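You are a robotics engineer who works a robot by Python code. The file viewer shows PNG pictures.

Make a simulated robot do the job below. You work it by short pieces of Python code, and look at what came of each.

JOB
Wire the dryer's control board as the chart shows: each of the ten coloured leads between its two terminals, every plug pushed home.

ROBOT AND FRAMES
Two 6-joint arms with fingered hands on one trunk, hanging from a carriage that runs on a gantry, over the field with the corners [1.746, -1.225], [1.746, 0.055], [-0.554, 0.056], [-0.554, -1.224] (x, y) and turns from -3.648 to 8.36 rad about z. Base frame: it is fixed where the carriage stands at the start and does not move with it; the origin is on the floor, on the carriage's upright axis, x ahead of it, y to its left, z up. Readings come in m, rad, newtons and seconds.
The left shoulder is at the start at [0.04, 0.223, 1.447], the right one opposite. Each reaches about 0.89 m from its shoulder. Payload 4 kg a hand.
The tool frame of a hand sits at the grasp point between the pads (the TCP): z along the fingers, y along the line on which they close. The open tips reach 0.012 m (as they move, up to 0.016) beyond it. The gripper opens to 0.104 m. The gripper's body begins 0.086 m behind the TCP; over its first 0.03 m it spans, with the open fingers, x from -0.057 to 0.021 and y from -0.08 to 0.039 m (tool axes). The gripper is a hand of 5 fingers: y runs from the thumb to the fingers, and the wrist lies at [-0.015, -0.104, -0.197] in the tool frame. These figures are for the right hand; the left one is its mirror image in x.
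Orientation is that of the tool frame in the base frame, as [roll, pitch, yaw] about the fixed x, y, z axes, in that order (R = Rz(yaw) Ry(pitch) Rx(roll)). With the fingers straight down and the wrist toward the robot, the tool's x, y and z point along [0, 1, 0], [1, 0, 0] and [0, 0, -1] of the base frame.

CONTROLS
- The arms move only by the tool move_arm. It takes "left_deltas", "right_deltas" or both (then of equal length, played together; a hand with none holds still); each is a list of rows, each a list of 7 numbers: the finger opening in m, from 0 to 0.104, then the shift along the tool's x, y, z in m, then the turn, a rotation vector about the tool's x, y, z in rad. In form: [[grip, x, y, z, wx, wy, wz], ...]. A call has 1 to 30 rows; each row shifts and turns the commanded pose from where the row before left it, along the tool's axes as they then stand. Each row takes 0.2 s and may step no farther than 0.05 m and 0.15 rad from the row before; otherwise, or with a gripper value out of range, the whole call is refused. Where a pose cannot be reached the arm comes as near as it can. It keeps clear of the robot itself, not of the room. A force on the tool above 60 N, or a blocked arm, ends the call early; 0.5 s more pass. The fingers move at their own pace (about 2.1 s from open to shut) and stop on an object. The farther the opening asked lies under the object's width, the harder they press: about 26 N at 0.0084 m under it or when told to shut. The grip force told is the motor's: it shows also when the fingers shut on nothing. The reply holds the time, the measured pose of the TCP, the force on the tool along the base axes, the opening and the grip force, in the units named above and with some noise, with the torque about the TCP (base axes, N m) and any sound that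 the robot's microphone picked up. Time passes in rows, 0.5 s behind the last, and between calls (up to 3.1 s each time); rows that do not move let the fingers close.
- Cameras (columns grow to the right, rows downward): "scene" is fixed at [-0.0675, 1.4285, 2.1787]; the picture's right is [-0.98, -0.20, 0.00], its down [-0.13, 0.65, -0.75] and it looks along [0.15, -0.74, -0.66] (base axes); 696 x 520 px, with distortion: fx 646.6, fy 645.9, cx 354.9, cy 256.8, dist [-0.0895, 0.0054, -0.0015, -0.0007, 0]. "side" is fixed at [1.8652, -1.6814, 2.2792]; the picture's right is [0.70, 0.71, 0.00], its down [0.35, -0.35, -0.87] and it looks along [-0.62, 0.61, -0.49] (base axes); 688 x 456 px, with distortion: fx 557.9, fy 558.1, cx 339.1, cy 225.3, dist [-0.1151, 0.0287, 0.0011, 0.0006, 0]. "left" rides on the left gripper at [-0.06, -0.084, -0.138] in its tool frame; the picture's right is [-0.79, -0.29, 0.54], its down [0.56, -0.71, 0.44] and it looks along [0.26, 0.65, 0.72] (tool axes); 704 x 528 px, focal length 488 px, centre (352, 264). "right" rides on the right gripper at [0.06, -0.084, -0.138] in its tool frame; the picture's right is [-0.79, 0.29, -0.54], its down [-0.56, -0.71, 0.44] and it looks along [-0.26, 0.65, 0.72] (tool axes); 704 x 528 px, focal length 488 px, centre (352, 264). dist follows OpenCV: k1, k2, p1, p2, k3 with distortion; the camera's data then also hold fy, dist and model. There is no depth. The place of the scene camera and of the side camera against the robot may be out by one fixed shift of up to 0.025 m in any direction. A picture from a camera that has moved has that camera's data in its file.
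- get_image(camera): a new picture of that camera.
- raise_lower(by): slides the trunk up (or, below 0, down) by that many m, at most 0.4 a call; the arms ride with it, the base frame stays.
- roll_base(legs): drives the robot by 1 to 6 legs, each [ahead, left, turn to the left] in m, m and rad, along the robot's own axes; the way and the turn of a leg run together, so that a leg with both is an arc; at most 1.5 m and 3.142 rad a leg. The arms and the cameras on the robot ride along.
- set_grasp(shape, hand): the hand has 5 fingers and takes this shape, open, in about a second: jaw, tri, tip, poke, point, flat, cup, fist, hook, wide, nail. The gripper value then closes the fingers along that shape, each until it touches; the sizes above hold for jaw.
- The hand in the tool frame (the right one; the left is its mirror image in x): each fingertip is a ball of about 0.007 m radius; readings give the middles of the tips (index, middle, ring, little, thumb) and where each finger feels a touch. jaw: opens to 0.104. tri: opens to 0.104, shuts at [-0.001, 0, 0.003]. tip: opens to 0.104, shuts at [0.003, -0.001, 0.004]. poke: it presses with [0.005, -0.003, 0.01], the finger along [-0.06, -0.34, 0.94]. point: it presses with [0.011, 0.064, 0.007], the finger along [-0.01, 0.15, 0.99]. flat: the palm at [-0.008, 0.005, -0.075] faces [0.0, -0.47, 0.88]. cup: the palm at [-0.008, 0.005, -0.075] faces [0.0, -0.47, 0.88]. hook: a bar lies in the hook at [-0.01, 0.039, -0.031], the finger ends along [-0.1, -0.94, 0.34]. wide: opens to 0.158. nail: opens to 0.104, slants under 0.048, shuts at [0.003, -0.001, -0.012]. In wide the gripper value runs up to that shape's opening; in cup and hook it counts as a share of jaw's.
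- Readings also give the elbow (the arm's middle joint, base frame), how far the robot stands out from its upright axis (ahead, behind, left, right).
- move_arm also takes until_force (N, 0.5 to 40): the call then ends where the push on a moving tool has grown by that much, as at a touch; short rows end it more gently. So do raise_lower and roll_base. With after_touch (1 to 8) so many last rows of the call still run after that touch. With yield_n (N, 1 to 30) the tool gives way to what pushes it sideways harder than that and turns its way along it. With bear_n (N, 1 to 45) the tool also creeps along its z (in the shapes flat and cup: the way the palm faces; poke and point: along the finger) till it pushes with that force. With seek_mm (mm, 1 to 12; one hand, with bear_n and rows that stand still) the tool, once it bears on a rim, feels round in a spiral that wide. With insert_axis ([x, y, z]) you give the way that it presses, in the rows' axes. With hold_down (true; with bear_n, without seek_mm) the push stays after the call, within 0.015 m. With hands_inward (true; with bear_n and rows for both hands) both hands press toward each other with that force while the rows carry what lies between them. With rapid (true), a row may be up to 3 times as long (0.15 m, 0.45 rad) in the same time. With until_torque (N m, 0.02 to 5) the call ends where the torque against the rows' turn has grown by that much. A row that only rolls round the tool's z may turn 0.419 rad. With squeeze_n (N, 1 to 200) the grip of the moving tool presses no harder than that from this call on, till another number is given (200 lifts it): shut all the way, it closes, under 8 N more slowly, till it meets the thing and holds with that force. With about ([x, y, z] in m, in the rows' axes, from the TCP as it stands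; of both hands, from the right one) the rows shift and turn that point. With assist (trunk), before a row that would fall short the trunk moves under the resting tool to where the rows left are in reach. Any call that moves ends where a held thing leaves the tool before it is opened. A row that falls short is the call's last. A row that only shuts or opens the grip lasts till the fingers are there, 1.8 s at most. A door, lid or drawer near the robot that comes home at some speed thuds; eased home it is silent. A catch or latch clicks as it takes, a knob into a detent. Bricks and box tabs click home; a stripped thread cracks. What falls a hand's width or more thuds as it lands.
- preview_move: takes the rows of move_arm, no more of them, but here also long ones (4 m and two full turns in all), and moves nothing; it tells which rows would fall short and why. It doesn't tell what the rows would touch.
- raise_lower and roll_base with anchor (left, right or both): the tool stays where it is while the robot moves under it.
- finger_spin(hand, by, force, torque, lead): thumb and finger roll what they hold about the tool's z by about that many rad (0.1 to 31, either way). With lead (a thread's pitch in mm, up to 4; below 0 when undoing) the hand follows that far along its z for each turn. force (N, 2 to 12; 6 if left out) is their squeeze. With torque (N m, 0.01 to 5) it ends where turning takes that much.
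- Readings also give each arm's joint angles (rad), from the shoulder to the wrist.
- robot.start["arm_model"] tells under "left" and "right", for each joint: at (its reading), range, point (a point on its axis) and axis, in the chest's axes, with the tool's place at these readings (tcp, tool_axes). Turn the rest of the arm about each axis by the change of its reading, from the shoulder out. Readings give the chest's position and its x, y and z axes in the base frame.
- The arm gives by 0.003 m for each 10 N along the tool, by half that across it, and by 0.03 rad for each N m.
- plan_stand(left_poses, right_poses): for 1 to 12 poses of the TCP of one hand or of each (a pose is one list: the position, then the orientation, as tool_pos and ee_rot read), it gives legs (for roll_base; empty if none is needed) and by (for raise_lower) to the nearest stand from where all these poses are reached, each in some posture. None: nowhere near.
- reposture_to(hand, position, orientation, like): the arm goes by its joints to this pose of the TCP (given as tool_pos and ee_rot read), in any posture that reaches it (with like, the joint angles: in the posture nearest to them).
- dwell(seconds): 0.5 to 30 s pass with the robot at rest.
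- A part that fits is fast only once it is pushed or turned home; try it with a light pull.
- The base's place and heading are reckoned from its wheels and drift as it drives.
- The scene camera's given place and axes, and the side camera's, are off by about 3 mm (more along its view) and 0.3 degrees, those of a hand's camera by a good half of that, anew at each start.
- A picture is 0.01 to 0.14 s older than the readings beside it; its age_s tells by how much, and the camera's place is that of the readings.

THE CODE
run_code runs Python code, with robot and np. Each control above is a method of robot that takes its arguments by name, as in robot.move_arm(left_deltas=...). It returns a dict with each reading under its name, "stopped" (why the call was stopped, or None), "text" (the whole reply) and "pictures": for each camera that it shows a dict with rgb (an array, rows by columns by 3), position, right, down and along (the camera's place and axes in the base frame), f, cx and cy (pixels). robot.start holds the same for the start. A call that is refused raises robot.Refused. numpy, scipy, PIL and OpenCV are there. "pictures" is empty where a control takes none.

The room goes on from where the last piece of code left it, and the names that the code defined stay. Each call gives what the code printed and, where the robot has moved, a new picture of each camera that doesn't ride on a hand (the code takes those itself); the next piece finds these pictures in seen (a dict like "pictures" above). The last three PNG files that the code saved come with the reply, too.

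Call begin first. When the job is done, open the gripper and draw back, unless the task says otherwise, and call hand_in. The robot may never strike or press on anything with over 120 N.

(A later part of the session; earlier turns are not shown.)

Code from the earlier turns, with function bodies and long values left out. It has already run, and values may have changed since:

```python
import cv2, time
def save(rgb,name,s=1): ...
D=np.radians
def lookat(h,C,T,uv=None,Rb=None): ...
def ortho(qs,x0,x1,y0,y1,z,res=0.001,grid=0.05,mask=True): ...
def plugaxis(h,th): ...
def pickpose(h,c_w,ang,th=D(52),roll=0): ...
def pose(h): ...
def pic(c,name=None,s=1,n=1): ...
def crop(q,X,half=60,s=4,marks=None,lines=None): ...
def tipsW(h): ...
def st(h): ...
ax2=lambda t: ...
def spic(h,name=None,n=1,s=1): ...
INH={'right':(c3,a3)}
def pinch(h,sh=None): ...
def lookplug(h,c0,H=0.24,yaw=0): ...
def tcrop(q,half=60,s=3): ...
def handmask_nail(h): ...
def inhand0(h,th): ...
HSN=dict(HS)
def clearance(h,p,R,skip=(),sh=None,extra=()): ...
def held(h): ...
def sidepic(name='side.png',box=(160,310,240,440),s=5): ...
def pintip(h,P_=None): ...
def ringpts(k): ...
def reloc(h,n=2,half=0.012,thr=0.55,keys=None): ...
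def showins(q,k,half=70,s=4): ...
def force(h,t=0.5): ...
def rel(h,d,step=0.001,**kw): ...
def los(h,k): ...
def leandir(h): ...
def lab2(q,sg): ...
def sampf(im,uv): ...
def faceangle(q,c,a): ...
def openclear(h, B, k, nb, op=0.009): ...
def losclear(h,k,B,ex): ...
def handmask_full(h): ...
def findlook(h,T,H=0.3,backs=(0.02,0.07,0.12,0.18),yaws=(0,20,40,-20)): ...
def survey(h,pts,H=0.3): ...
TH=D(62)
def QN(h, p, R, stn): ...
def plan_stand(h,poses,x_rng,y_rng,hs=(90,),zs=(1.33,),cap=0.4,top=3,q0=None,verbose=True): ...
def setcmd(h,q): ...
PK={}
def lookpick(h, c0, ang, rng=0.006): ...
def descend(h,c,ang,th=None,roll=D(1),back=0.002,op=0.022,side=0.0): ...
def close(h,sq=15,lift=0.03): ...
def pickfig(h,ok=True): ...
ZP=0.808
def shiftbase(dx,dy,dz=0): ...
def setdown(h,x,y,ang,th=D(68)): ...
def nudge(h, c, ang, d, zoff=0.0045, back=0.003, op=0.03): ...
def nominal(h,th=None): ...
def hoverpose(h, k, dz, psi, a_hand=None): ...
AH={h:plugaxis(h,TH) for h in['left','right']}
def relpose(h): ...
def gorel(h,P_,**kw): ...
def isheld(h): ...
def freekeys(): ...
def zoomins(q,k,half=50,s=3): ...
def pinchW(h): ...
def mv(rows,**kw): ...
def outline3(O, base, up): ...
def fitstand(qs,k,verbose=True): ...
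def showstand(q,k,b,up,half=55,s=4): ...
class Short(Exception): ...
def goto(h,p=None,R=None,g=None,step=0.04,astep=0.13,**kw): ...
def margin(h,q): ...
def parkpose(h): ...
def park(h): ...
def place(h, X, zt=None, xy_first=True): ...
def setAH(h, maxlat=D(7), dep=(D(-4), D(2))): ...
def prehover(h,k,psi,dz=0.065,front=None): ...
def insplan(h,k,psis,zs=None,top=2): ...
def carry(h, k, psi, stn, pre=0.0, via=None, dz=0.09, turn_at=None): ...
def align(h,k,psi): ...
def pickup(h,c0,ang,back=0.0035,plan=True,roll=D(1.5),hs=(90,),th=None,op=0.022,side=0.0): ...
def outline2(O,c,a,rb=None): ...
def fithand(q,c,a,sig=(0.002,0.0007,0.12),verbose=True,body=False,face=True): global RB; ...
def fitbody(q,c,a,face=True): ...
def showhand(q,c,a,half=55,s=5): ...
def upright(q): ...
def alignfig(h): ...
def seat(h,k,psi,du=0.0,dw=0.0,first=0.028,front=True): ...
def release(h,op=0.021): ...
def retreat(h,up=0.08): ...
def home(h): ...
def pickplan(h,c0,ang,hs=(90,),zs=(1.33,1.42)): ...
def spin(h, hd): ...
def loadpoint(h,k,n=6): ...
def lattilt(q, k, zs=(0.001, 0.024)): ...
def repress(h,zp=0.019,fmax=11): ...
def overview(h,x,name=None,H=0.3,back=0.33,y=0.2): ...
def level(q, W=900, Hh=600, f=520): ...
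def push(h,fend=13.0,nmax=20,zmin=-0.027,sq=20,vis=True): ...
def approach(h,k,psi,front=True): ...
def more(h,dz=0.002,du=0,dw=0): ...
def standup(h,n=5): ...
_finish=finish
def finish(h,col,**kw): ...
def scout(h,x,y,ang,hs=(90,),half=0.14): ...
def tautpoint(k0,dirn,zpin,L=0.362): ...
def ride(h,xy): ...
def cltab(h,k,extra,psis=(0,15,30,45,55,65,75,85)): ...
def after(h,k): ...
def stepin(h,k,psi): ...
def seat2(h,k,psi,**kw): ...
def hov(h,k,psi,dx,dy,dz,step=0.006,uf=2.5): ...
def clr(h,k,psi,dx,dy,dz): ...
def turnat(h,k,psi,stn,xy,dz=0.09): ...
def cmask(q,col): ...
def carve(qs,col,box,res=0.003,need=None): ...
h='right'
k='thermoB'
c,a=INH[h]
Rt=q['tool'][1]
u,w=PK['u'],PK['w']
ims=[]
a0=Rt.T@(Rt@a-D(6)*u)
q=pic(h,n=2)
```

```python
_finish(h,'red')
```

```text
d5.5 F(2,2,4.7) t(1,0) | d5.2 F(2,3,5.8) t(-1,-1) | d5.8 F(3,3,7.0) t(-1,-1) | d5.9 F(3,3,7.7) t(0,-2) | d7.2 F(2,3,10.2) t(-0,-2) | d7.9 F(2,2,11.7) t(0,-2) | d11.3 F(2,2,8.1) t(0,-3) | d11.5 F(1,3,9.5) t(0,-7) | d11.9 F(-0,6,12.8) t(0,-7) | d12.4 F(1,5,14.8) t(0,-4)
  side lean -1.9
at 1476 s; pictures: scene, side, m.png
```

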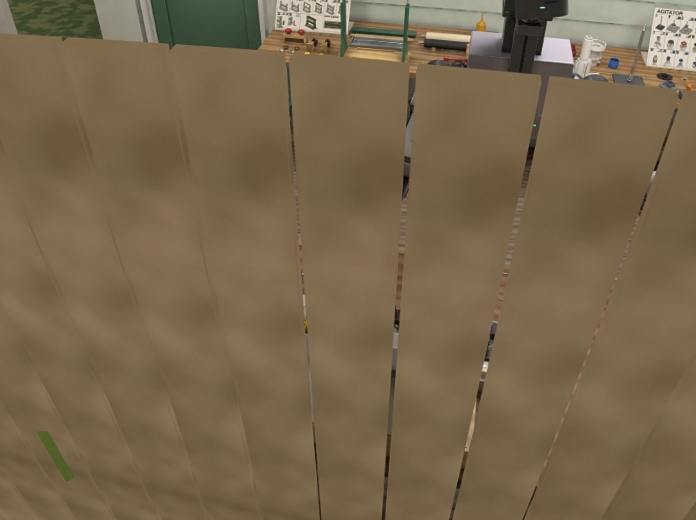

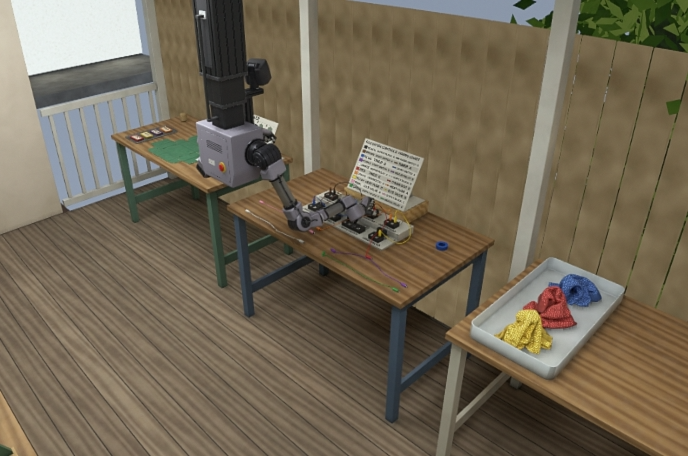

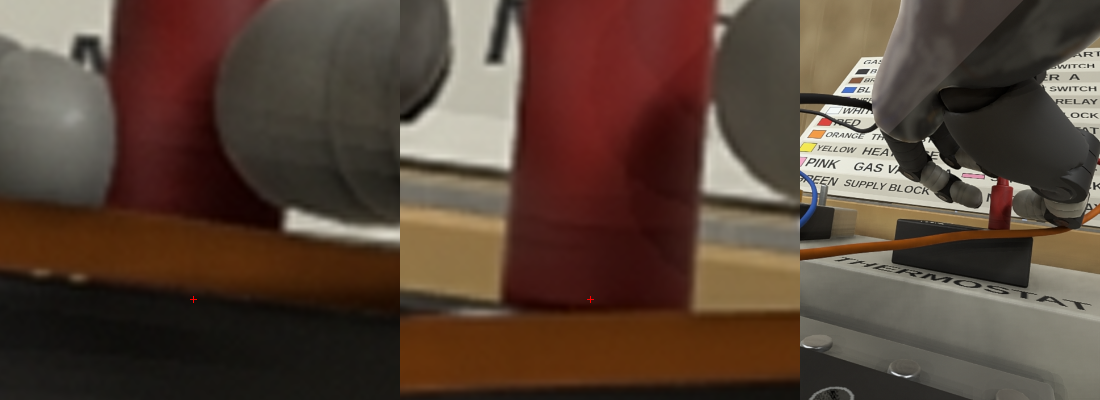

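```python
after(h,k)
scout('right',-0.025,0.037,D(178),half=0.16)
```

```text
thermoB base mm [-1.   0.   1.8] lean x,y deg [-3.1  1.1] 2.76
  stand [-0.34 -0.49  1.57  1.33] margin 0.43 q [ 0.11  0.26  0.    1.51  0.53 -0.96  0.36]
  stand [-0.41 -0.56  1.57  1.33] margin 0.51 q [ 0.41  0.34  0.    1.07  0.72 -0.9   0.14]
at 1496 s; pictures: scene, side, a.png, m.png
```

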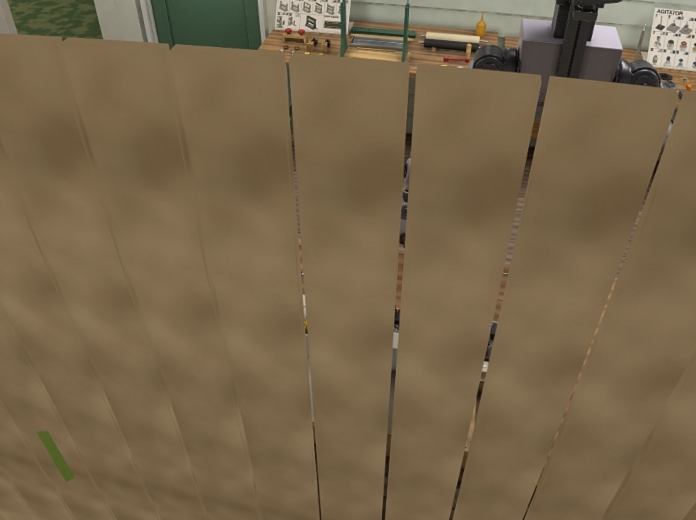

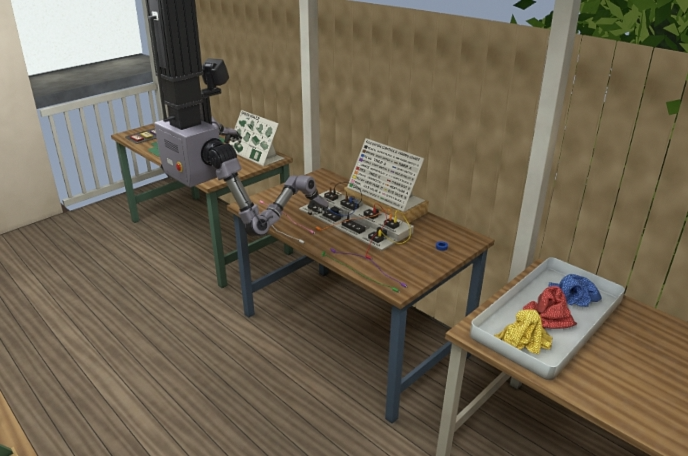

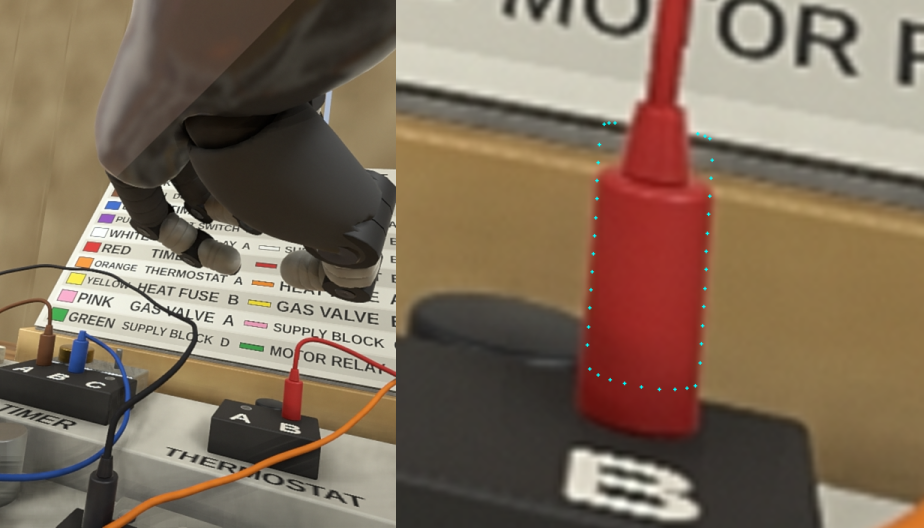

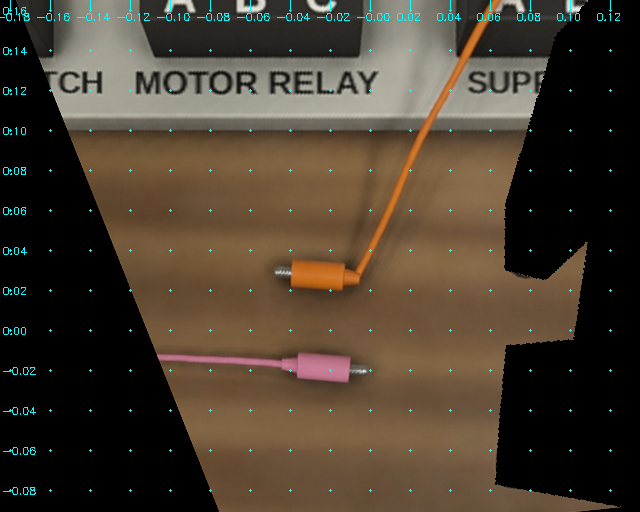

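```python
B=lookat('right',np.array([0.02,-0.03,1.08]),np.array([0.08,0.2,0.84]),uv=(175,230));goto('right',*B)
q=reloc('right',half=0.02,keys=freekeys());q=reloc('right',half=0.012,keys=freekeys())
b,up=fitstand([q],'thermoB');save(level(q),'a.png');save(showstand(q,'thermoB',b,up,35,8),'m.png')
```

```text
register ['thermoA', 'supB', 'supC', 'supD', 'timerC'] corr mm/mrad [ 0.7  1.1  0.8 -0.6] maxres 0.14
  reloc vs cmd mm [-0.5  0.3  2.1] [ 1. -3.  1.]
register ['thermoA', 'supB', 'supC', 'supD', 'timerC'] corr mm/mrad [-0.1  0.  -0.  -0.3] maxres 0.14
  reloc vs cmd mm [ 0.1 -0.   0.1] [ 0. -0. -0.]
  thermoB base mm [-0.  -0.  -0.1] lean x,y deg [-2.  -1.7] 3.49
at 1498 s; pictures: scene, side, a.png, m.png
```

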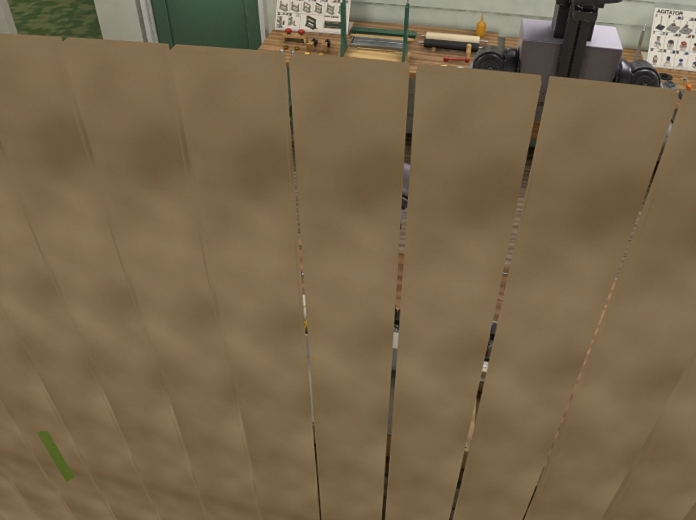

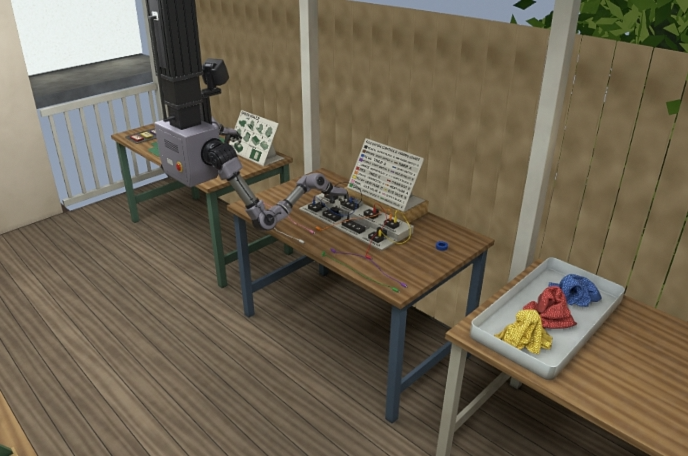

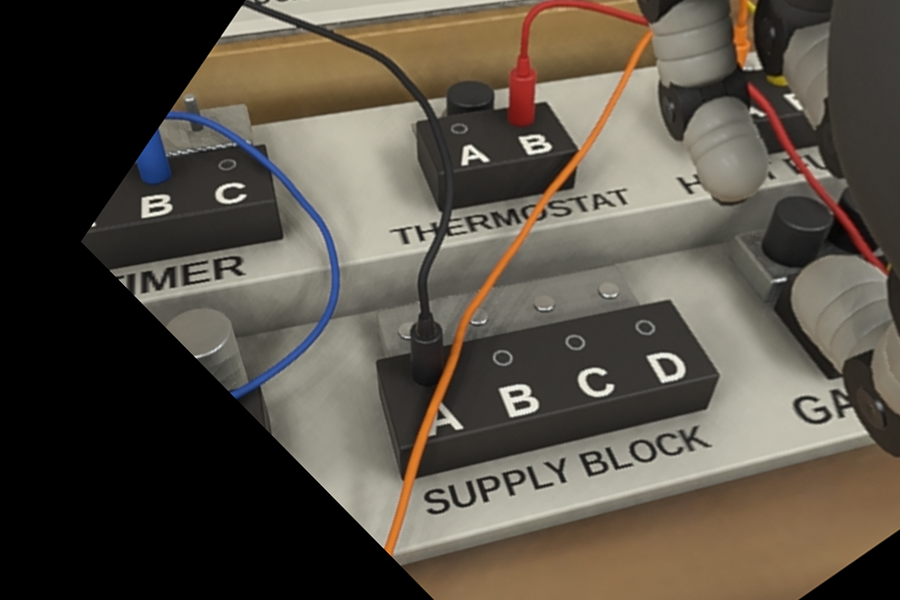

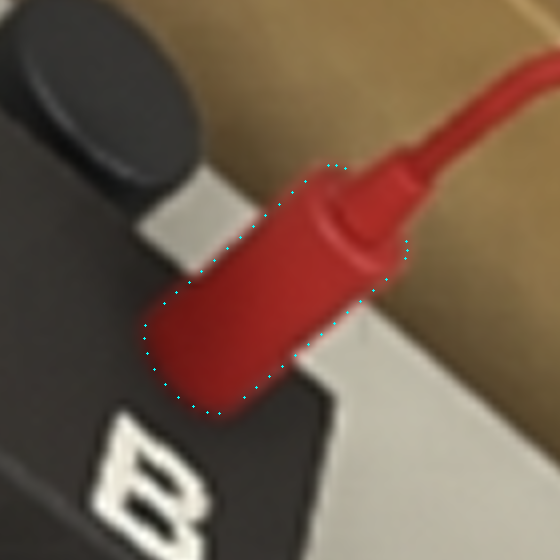

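```python
def clrpts(h,A,P,r):
    out={}
    for kk,v in HSN.items():
        c=(v[:,:3]*([1,1,1] if h=='right' else [-1,1,1]))@A[1].T+A[0]
        out[kk]=round(1e3*(np.linalg.norm(c[:,None]-P[None],axis=2)-v[:,3:4]-r).min())
    return out
def plugpts(x,y,ang): return np.array([x,y,ZP])+np.linspace(-0.013,0.013,9)[:,None]*ax2(ang)
for th in (62,65):
    A=pickpose('right',np.array([-0.023,0.029,ZP]),D(177),th=D(th));print(clrpts('right',A,plugpts(-0.023,-0.018,0),0.0062))
```

```text
{'tips': 20, 'index': 59, 'thumb': 1, 'curl': 33, 'palm': 64, 'cam': 135, 'wrist': 74, 'stalk': 124}
{'tips': 20, 'index': 59, 'thumb': 1, 'curl': 33, 'palm': 64, 'cam': 134, 'wrist': 75, 'stalk': 125}
at 1498 s; pictures: none, as the robot has not moved
```

```python
for an in (177,183,188,192):
  for ro in (1.5,-2):
    A=pickpose('right',np.array([-0.023,0.029-0.003,ZP]),D(an),th=D(63),roll=D(ro));print(an,ro,clrpts('right',A,plugpts(-0.023,-0.018,0),0.0062)['thumb'])
v=HSN['thumb'];c=v[:,:3]@A[1].T+A[0];i=np.argsort(c[:,2]-v[:,3])[:5];print(c[i].round(3),v[i,3])
```

```text
177 1.5 -2
177 -2 -1
183 1.5 -2
183 -2 -1
188 1.5 -2
188 -2 -1
192 1.5 -2
192 -2 0
[[-0.018 -0.005  0.817]
 [-0.014 -0.009  0.828]
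 [-0.01  -0.012  0.838]
 [-0.006 -0.016  0.848]
 [ 0.001 -0.007  0.864]] [0.01   0.0113 0.0127 0.014  0.02  ]
at 1498 s; pictures: none, as the robot has not moved
```

```python
pickup('right',(-0.026,0.029),D(177),plan=False,th=D(63),op=0.020,side=-0.002,roll=D(0));print(force('right'))
```

```text
plug [-0.0243  0.0297  0.808 ] 174.4 6.9
STOPPED: stopped in row 6 (right hand): the force on the tool changed by as much as was asked; the commanded pose now lies on the row's line, as far along as the tool got
  F [-0.2, 0.2, 0.0] w 0.021 gf 0.0 tips [0.0073, 0.0169, -0.0121] [0.0013, -0.0175, -0.0137] [('right_touch', [None, None, None, None, [-0.007, -0.0421, -0.0126]])]
  tips z 0.8131 0.8151
Traceback (most recent call last):
  File "code143", line 1, in <module>
    pickup('right',(-0.026,0.029),D(177),plan=False,th=D(63),op=0.020,side=-0.002,roll=D(0));print(force('right'))
    ~~~~~~^^^^^^^^^^^^^^^^^^^^^^^^^^^^^^^^^^^^^^^^^^^^^^^^^^^^^^^^^^^^^^^^^^^^^^^^^^^^^^^^^^
  File "code68", line 51, in pickup
    if not ok: raise Short('pick failed')
               ^^^^^^^^^^^^^^^^^^^^^^^^^^
Short: pick failed
at 1505 s; pictures: scene, side, m.png
```

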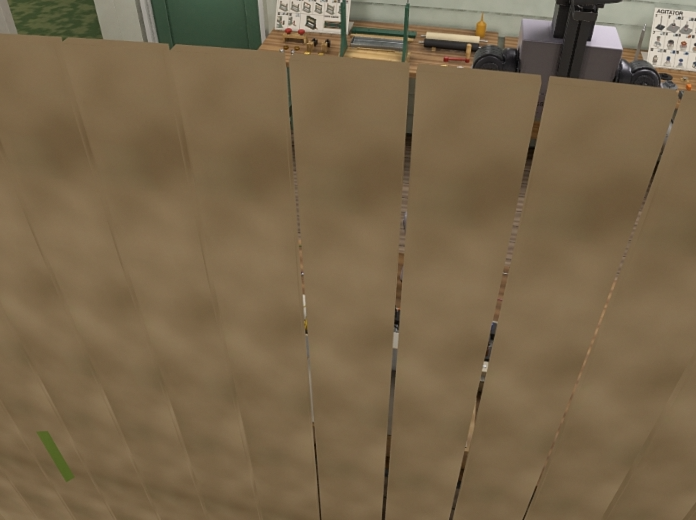

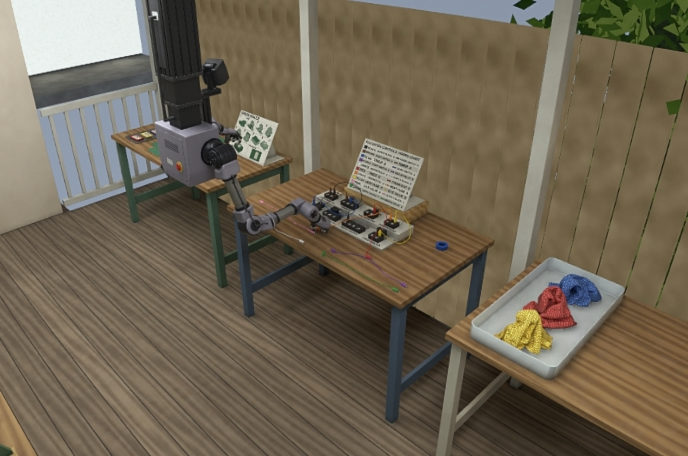

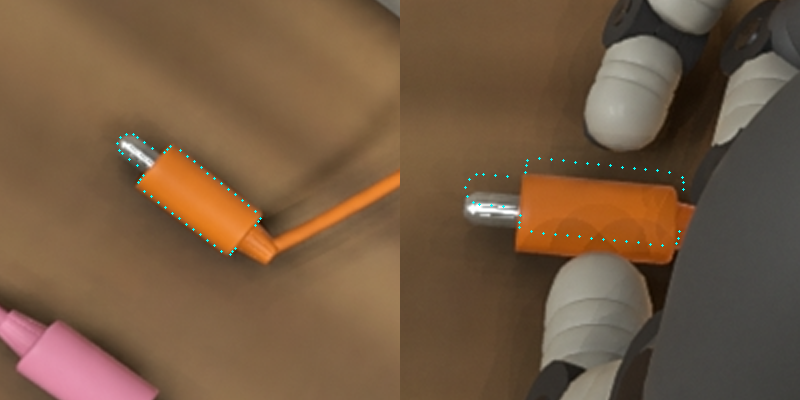

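```python
h='right';p,R=pose(h);print('contact',(p+R@np.array([-0.007,-0.0421,-0.0126])).round(4))
r=rel(h,[0,-0.007,-0.002],step=0.0015,until_force=3);st(h);q1=spic(h)
r=rel(h,[0,0.003,-0.0015],step=0.0015,until_force=3);st(h)
r=rel(h,[0,0,-0.008],step=0.0015,until_force=2.5);st(h);print([t[2].round(4) for t in tipsW(h)]);q2=spic(h)
save(np.hstack([crop(x,pinchW(h),70,3) for x in (q1,q2)]),'m.png')
```

```text
contact [-0.0256 -0.0123  0.8127]
STOPPED: stopped in row 5 (right hand): the force on the tool changed by as much as was asked; the commanded pose now lies on the row's line, as far along as the tool got
  F [-0.6, -0.2, 0.4] w 0.0206 gf 0.1 tips [0.0073, 0.0169, -0.0121] [0.001, -0.0185, -0.0131] []
  F [0.2, 0.0, -0.8] w 0.0208 gf 0.1 tips [0.0073, 0.0169, -0.0121] [-0.0001, -0.0186, -0.0132] []
STOPPED: stopped in row 3 (right hand): the force on the tool changed by as much as was asked; the commanded pose now lies on the row's line, as far along as the tool got
  F [-0.2, -0.3, 1.2] w 0.0208 gf 0.0 tips [0.0073, 0.0169, -0.0121] [-0.0001, -0.0186, -0.0132] [('right_touch', [None, None, None, None, [-0.0044, -0.0121, -0.0057]])]
[np.float64(0.8083), np.float64(0.8093)]
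at 1511 s; pictures: scene, side, m.png
```

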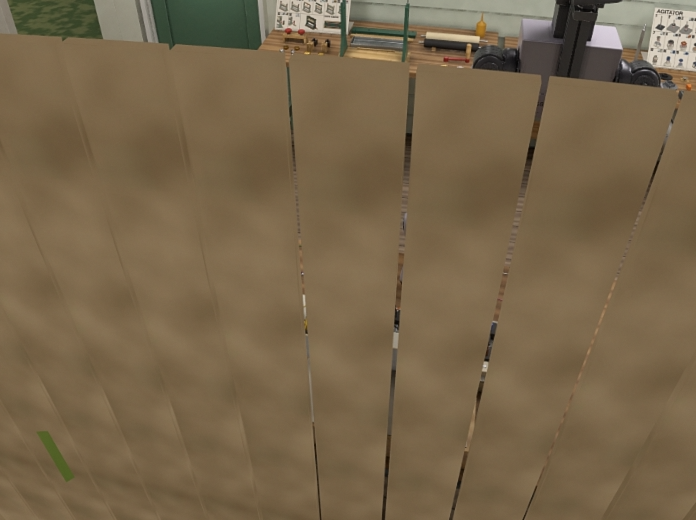

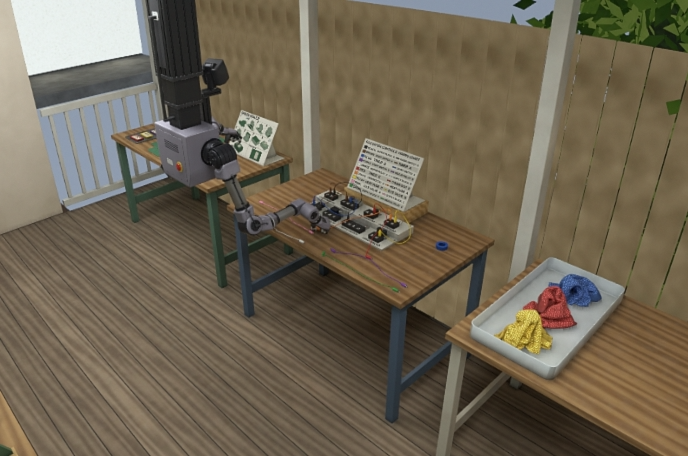

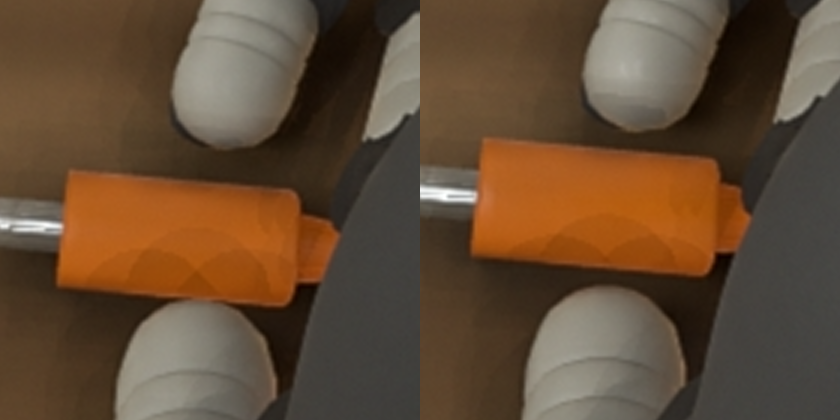

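```python
ok=close(h);pickfig(h,ok);AH[h]=plugaxis(h,TH)
if ok:
    rel(h,[0.02,0.02,0.085],step=0.012,until_force=3);print(force(h),isheld(h))
    k='thermoA';o=insplan(h,k,[65,70,55])
```

```text
F [-1.1, -1.8, 6.3] w 0.0063 gf 14.7 tips [0.0065, 0.0081, -0.0116] [0.0, -0.0132, -0.0122] [('right_touch', [[0.006, 0.0043, -0.0112], None, None, None, [0.0001, -0.0074, -0.0084]])]
  F [0.5, 0.4, -0.7] w 0.0055 gf 7.3 tips [0.0065, 0.0081, -0.0116] [-0.0011, -0.0124, -0.013] [('right_touch', [[0.0041, 0.0039, -0.011], None, None, None, [-0.0001, -0.0084, -0.0104]])]
  inhand ang [ 1.4 -6.7] score 2.97 face 2.8 rb 6.28 c [ 5.7 -3.5 -8.6] a [ 0.834 -0.351  0.425]
[-0.17 -0.05  0.11] True
  psi 65 stand [-0.22 -0.35  1.57  1.33] margin 0.35 q [ 0.19  0.21  0.    1.45  0.91 -0.4  -1.79]
  psi 65 stand [-0.28 -0.35  1.57  1.33] margin 0.35 q [ 0.22  0.36  0.    1.38  1.19 -0.4  -1.93]
at 1522 s; pictures: scene, side, m.png
```

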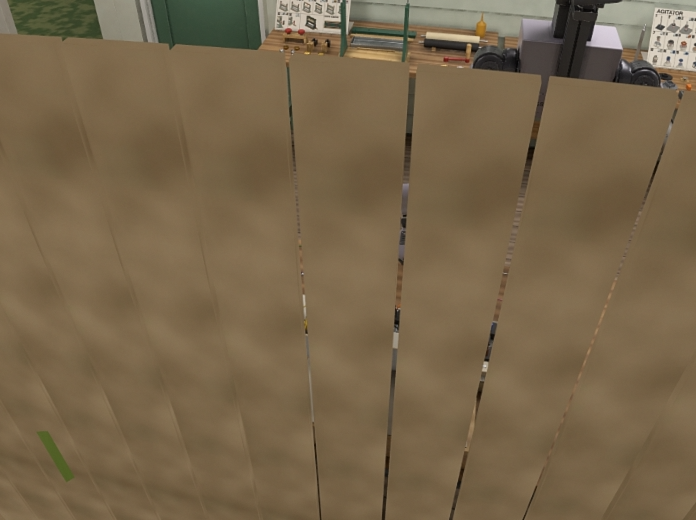

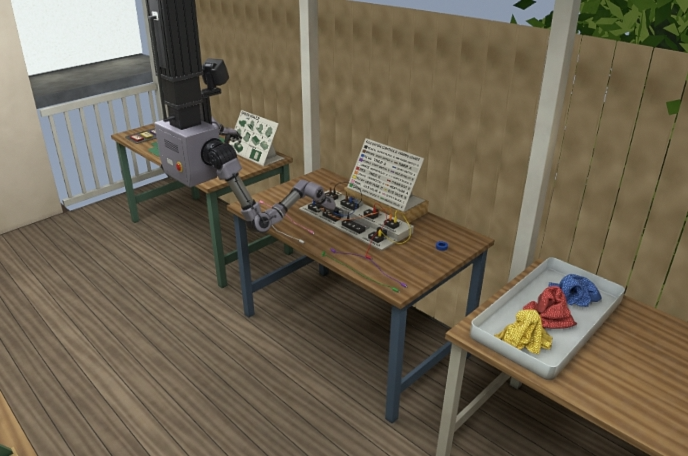

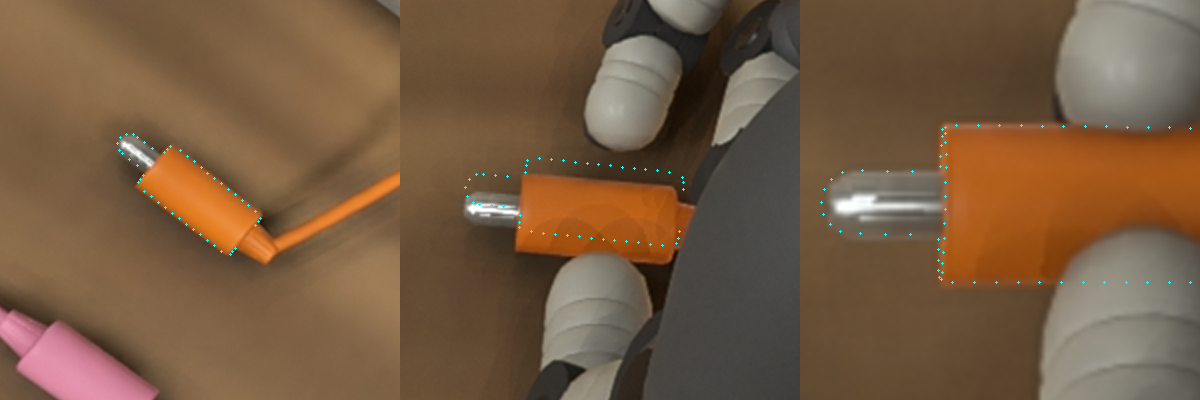

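```python
carry(h,k,o[2],o[3],turn_at=(0.11,0.07))
align(h,k,o[2]);save(upright(PK['qa']),'a.png')
a=robot.get_image(camera='side')['pictures']['side']['rgb'];save(cv2.resize(np.ascontiguousarray(a[170:270,310:440]),None,fx=6,fy=6,interpolation=cv2.INTER_CUBIC),'b.png')
```

```text
turned at [0.1071 0.0721 0.9798] [-0.021  0.283  0.     1.939  0.525 -0.578 -1.285]
register ['thermoA', 'timerC'] corr mm/mrad [-0.4  0.2  1.5  1.6] maxres 0.18
  reloc vs cmd mm [-1.5  0.7 -0. ] [-1.  5. -2.]
  inhand ang [ 0.3 -0.1] score 3.46 face 3.2 rb 6.27 c [ 5.6 -3.4 -8.6] a [ 0.835 -0.353  0.421]
  lean in hand lat,depth [5.1 5.2]
at 1533 s; pictures: scene, side, a.png, b.png
```

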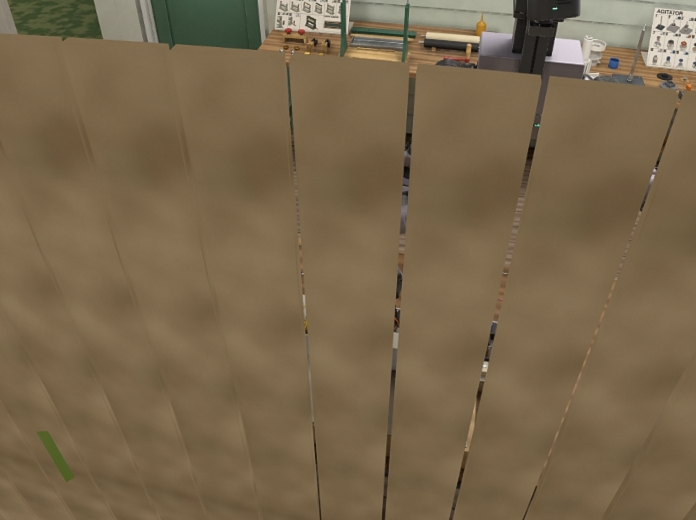

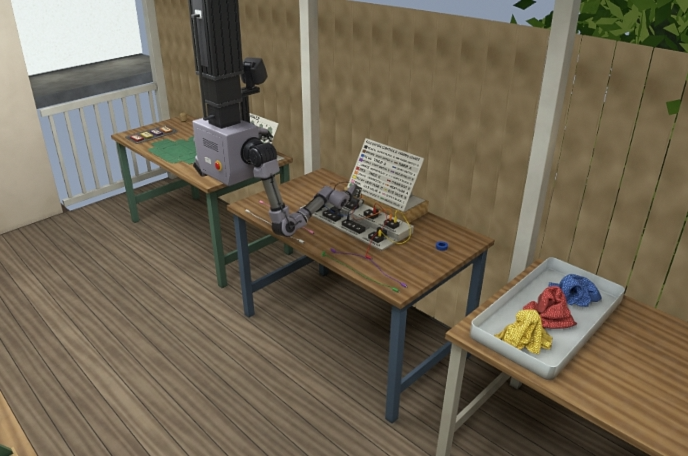

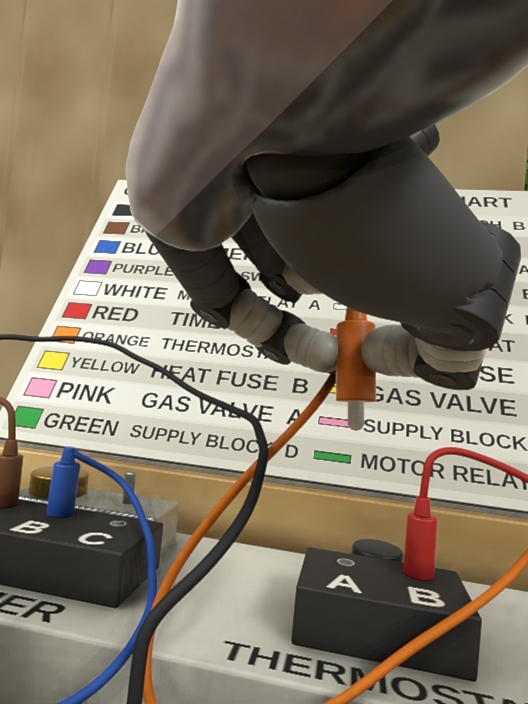

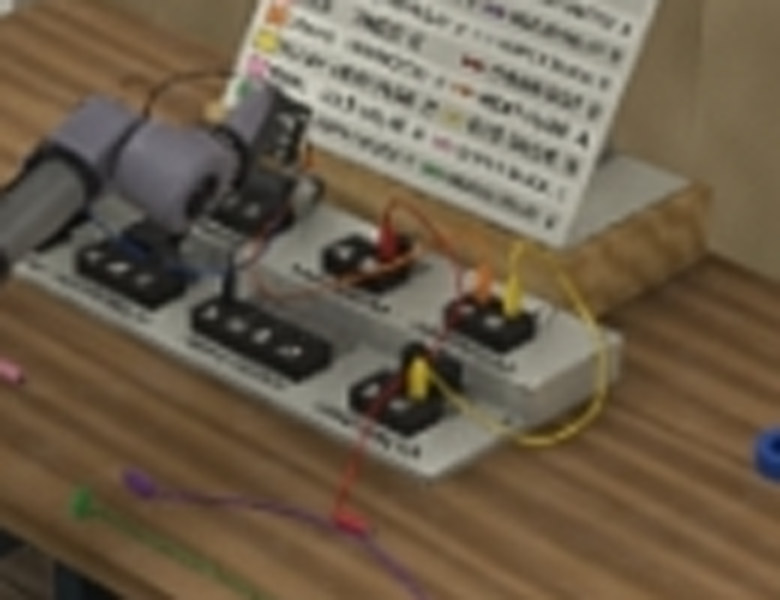

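```python
stepin(h,k,o[2])
```

```text
None [ 0.44 -0.2   0.02]
register ['thermoA'] corr mm/mrad [-0.3 -1.2 -0.9  0. ] maxres 0.01
  reloc vs cmd mm [-0.2  0.5  1. ] [ 5. -4. -3.]
at 1541 s; pictures: scene, side, m.png
```

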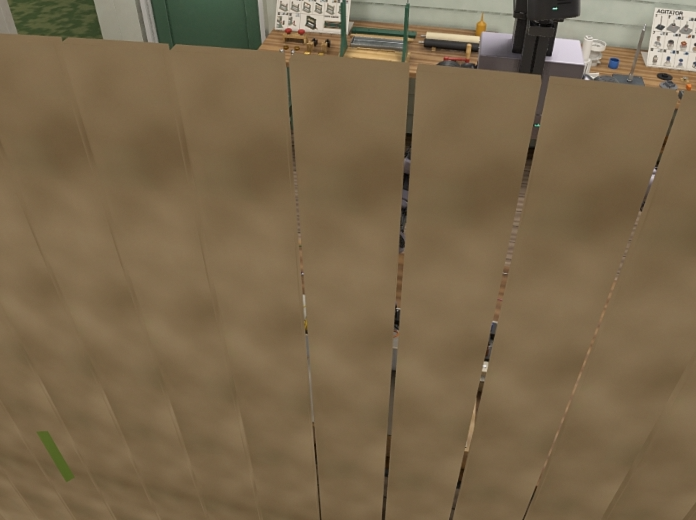

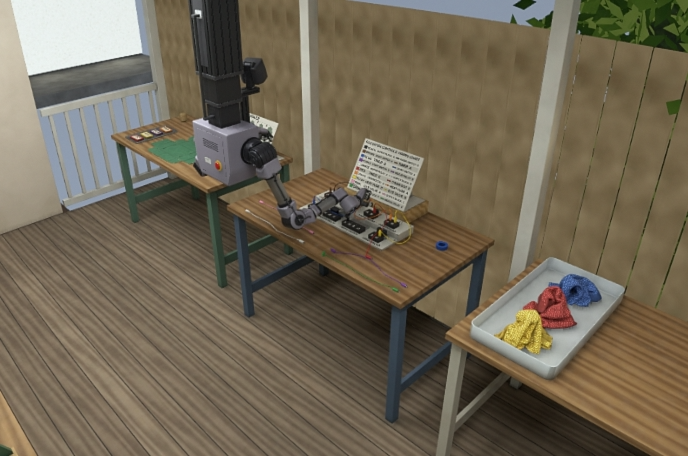

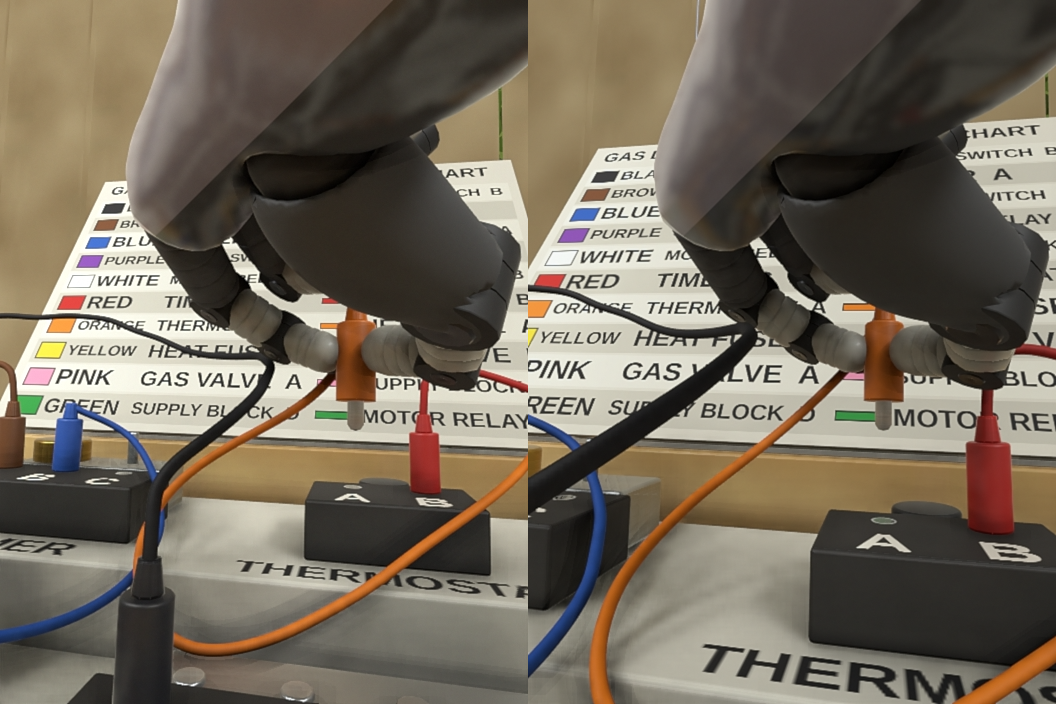

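```python
seat2(h,k,o[2])
```

```text
clearance [(1, 'thumb', 'thermo'), (7, 'tips', 'thermo'), (17, 'index', 'thermo_part'), (20, 'cam', 'sup')]
register ['thermoA'] corr mm/mrad [ 0.  -0.1 -0.1 -0. ] maxres 0.0
  reloc vs cmd mm [0.4 0.1 0.1] [-4.  2.  5.]
  inhand ang [0.3 0.2] score 3.42 face 3.4 rb 6.21 c [ 5.7 -3.5 -8.6] a [ 0.839 -0.351  0.416]
  seat force u,w,z [ 0.5 -0.1  2.3] F0 [-0.01 -0.27  0.28] tilt u,w deg [-6.8  2.6] slip -0.5 tip [ 0.4 -0.9 -1.9]
at 1546 s; pictures: scene, side, m.png
```

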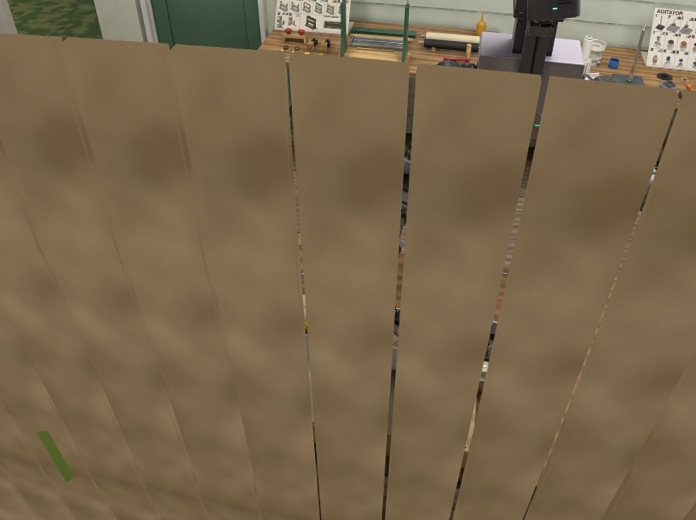

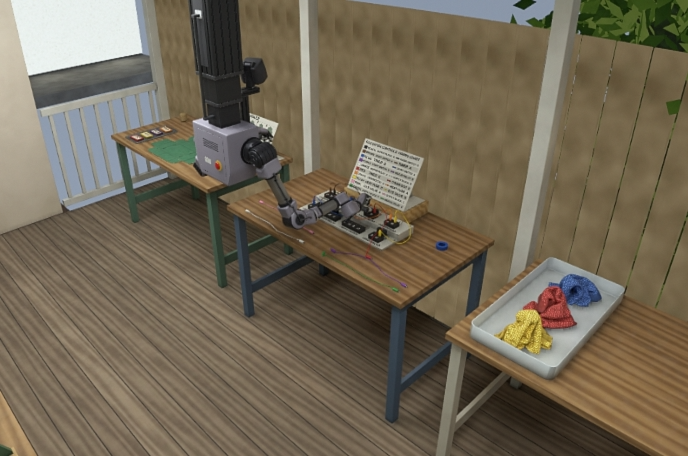

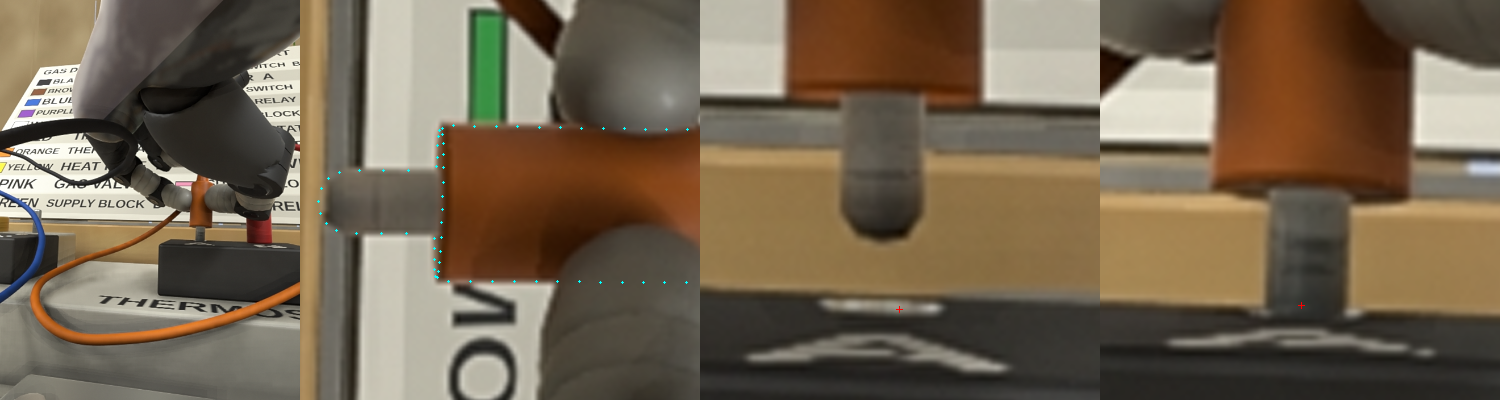

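```python
finish(h,'orange')
```

```text
standup t(-6,2) F(0.9,0.1,2.0) | t(-4,-1) F(1.1,0.1,1.7) | t(-4,-1) F(1.4,0.5,1.9) | t(-1,-1) F(2.5,0.6,3.3) | t(-2,-1) F(2.5,1.0,3.3)
d3.6 F(2,2,3.4) t(1,-1) | d5.8 F(3,2,5.1) t(-1,-0) | d4.9 F(3,3,6.1) t(-2,-2) | d4.3 F(2,2,7.7) t(2,-2) | d4.7 F(3,3,8.8) t(-0,-2) | d6.4 F(3,3,10.6) t(-1,-2) | d9.4 F(3,3,7.3) t(-0,-1) | d9.7 F(3,3,8.2) t(0,-3) | d11.5 F(0,3,12.4) t(0,-2) | d11.4 F(1,3,14.6) t(0,-2)
  side lean -0.8
at 1572 s; pictures: scene, side, m.png
```

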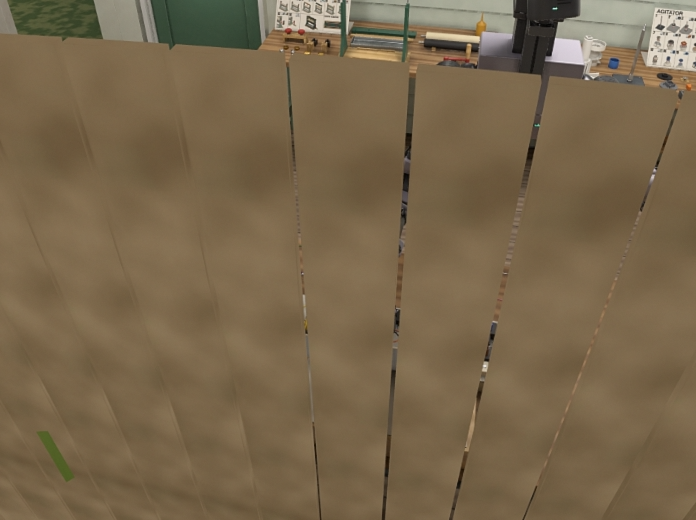

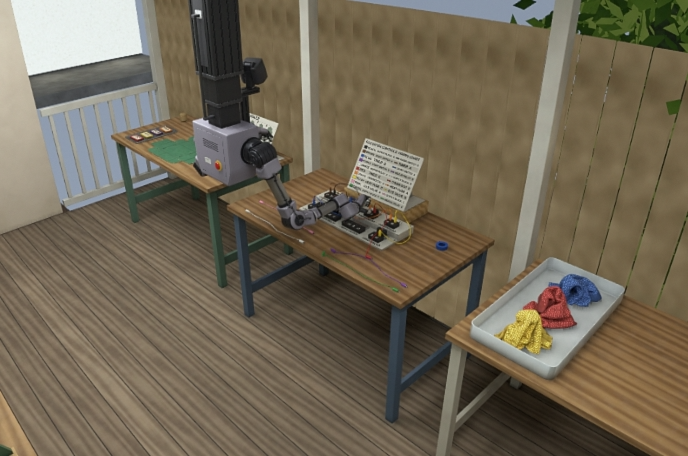

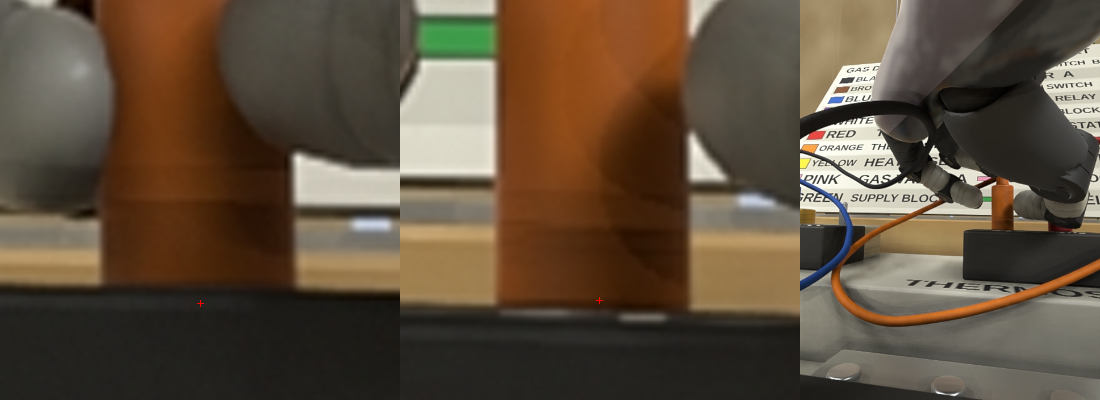

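```python
after(h,k)
scout('left',0.34,0.02,D(0),half=0.16)
```

```text
thermoA base mm [-0.8 -0.  -0.1] lean x,y deg [-2.2 -0.8] 3.15
  stand [ 0.65 -0.51  1.57  1.33] margin 0.44 q [ 0.12  0.27  0.    1.5   0.57 -0.97  0.32]
  stand [ 0.72 -0.58  1.57  1.33] margin 0.52 q [ 0.42  0.35  0.    1.05  0.75 -0.92  0.09]
at 1594 s; pictures: scene, side, a.png, m.png
```

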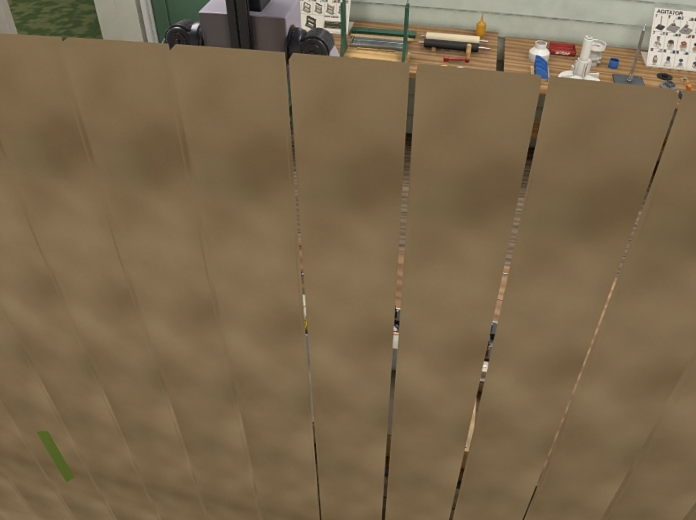

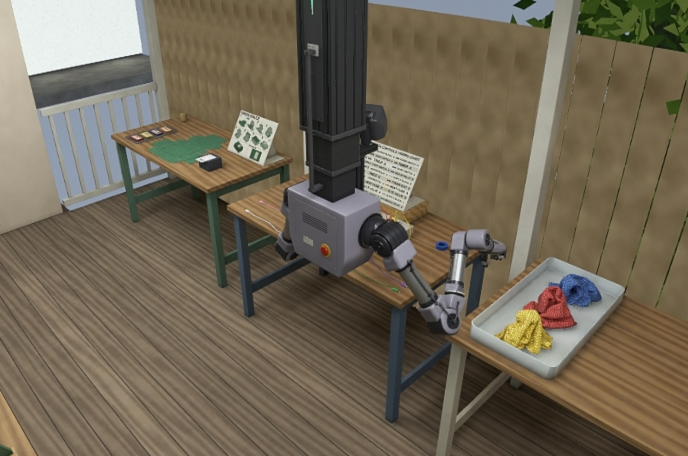

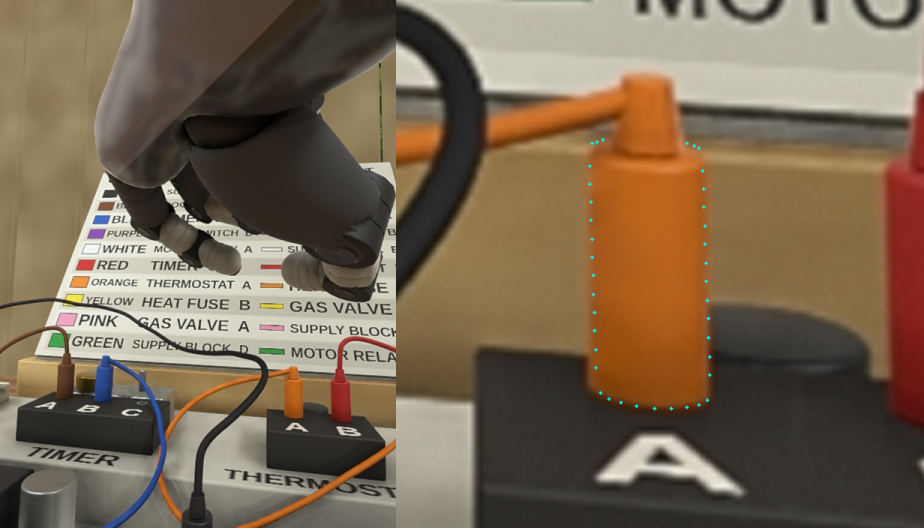

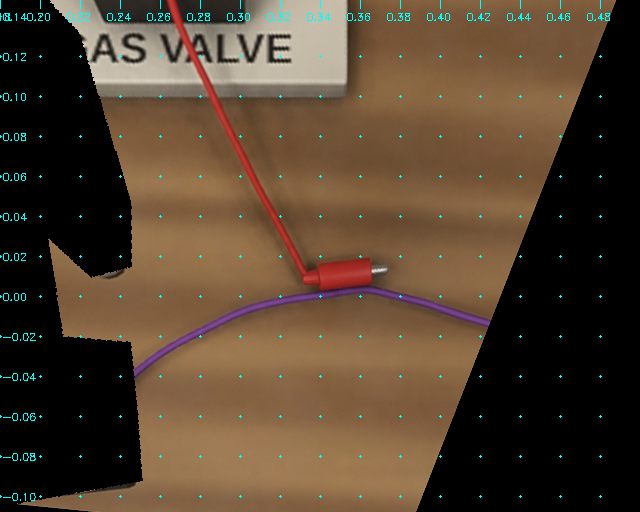

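```python
h='left'
c,ang=lookpick(h,(0.352,0.011),D(7))
nudge(h,c,ang,[0.0,0.034,0])
V=survey(h,[(0.35,0.03)],0.24)
save(ortho(V,0.25,0.45,-0.05,0.12,ZP,res=0.0004,grid=0.02),'m.png')
```

```text
plug [0.3537 0.0111 0.808 ] 7.1 6.6
at 1605 s; pictures: scene, side, m.png
```

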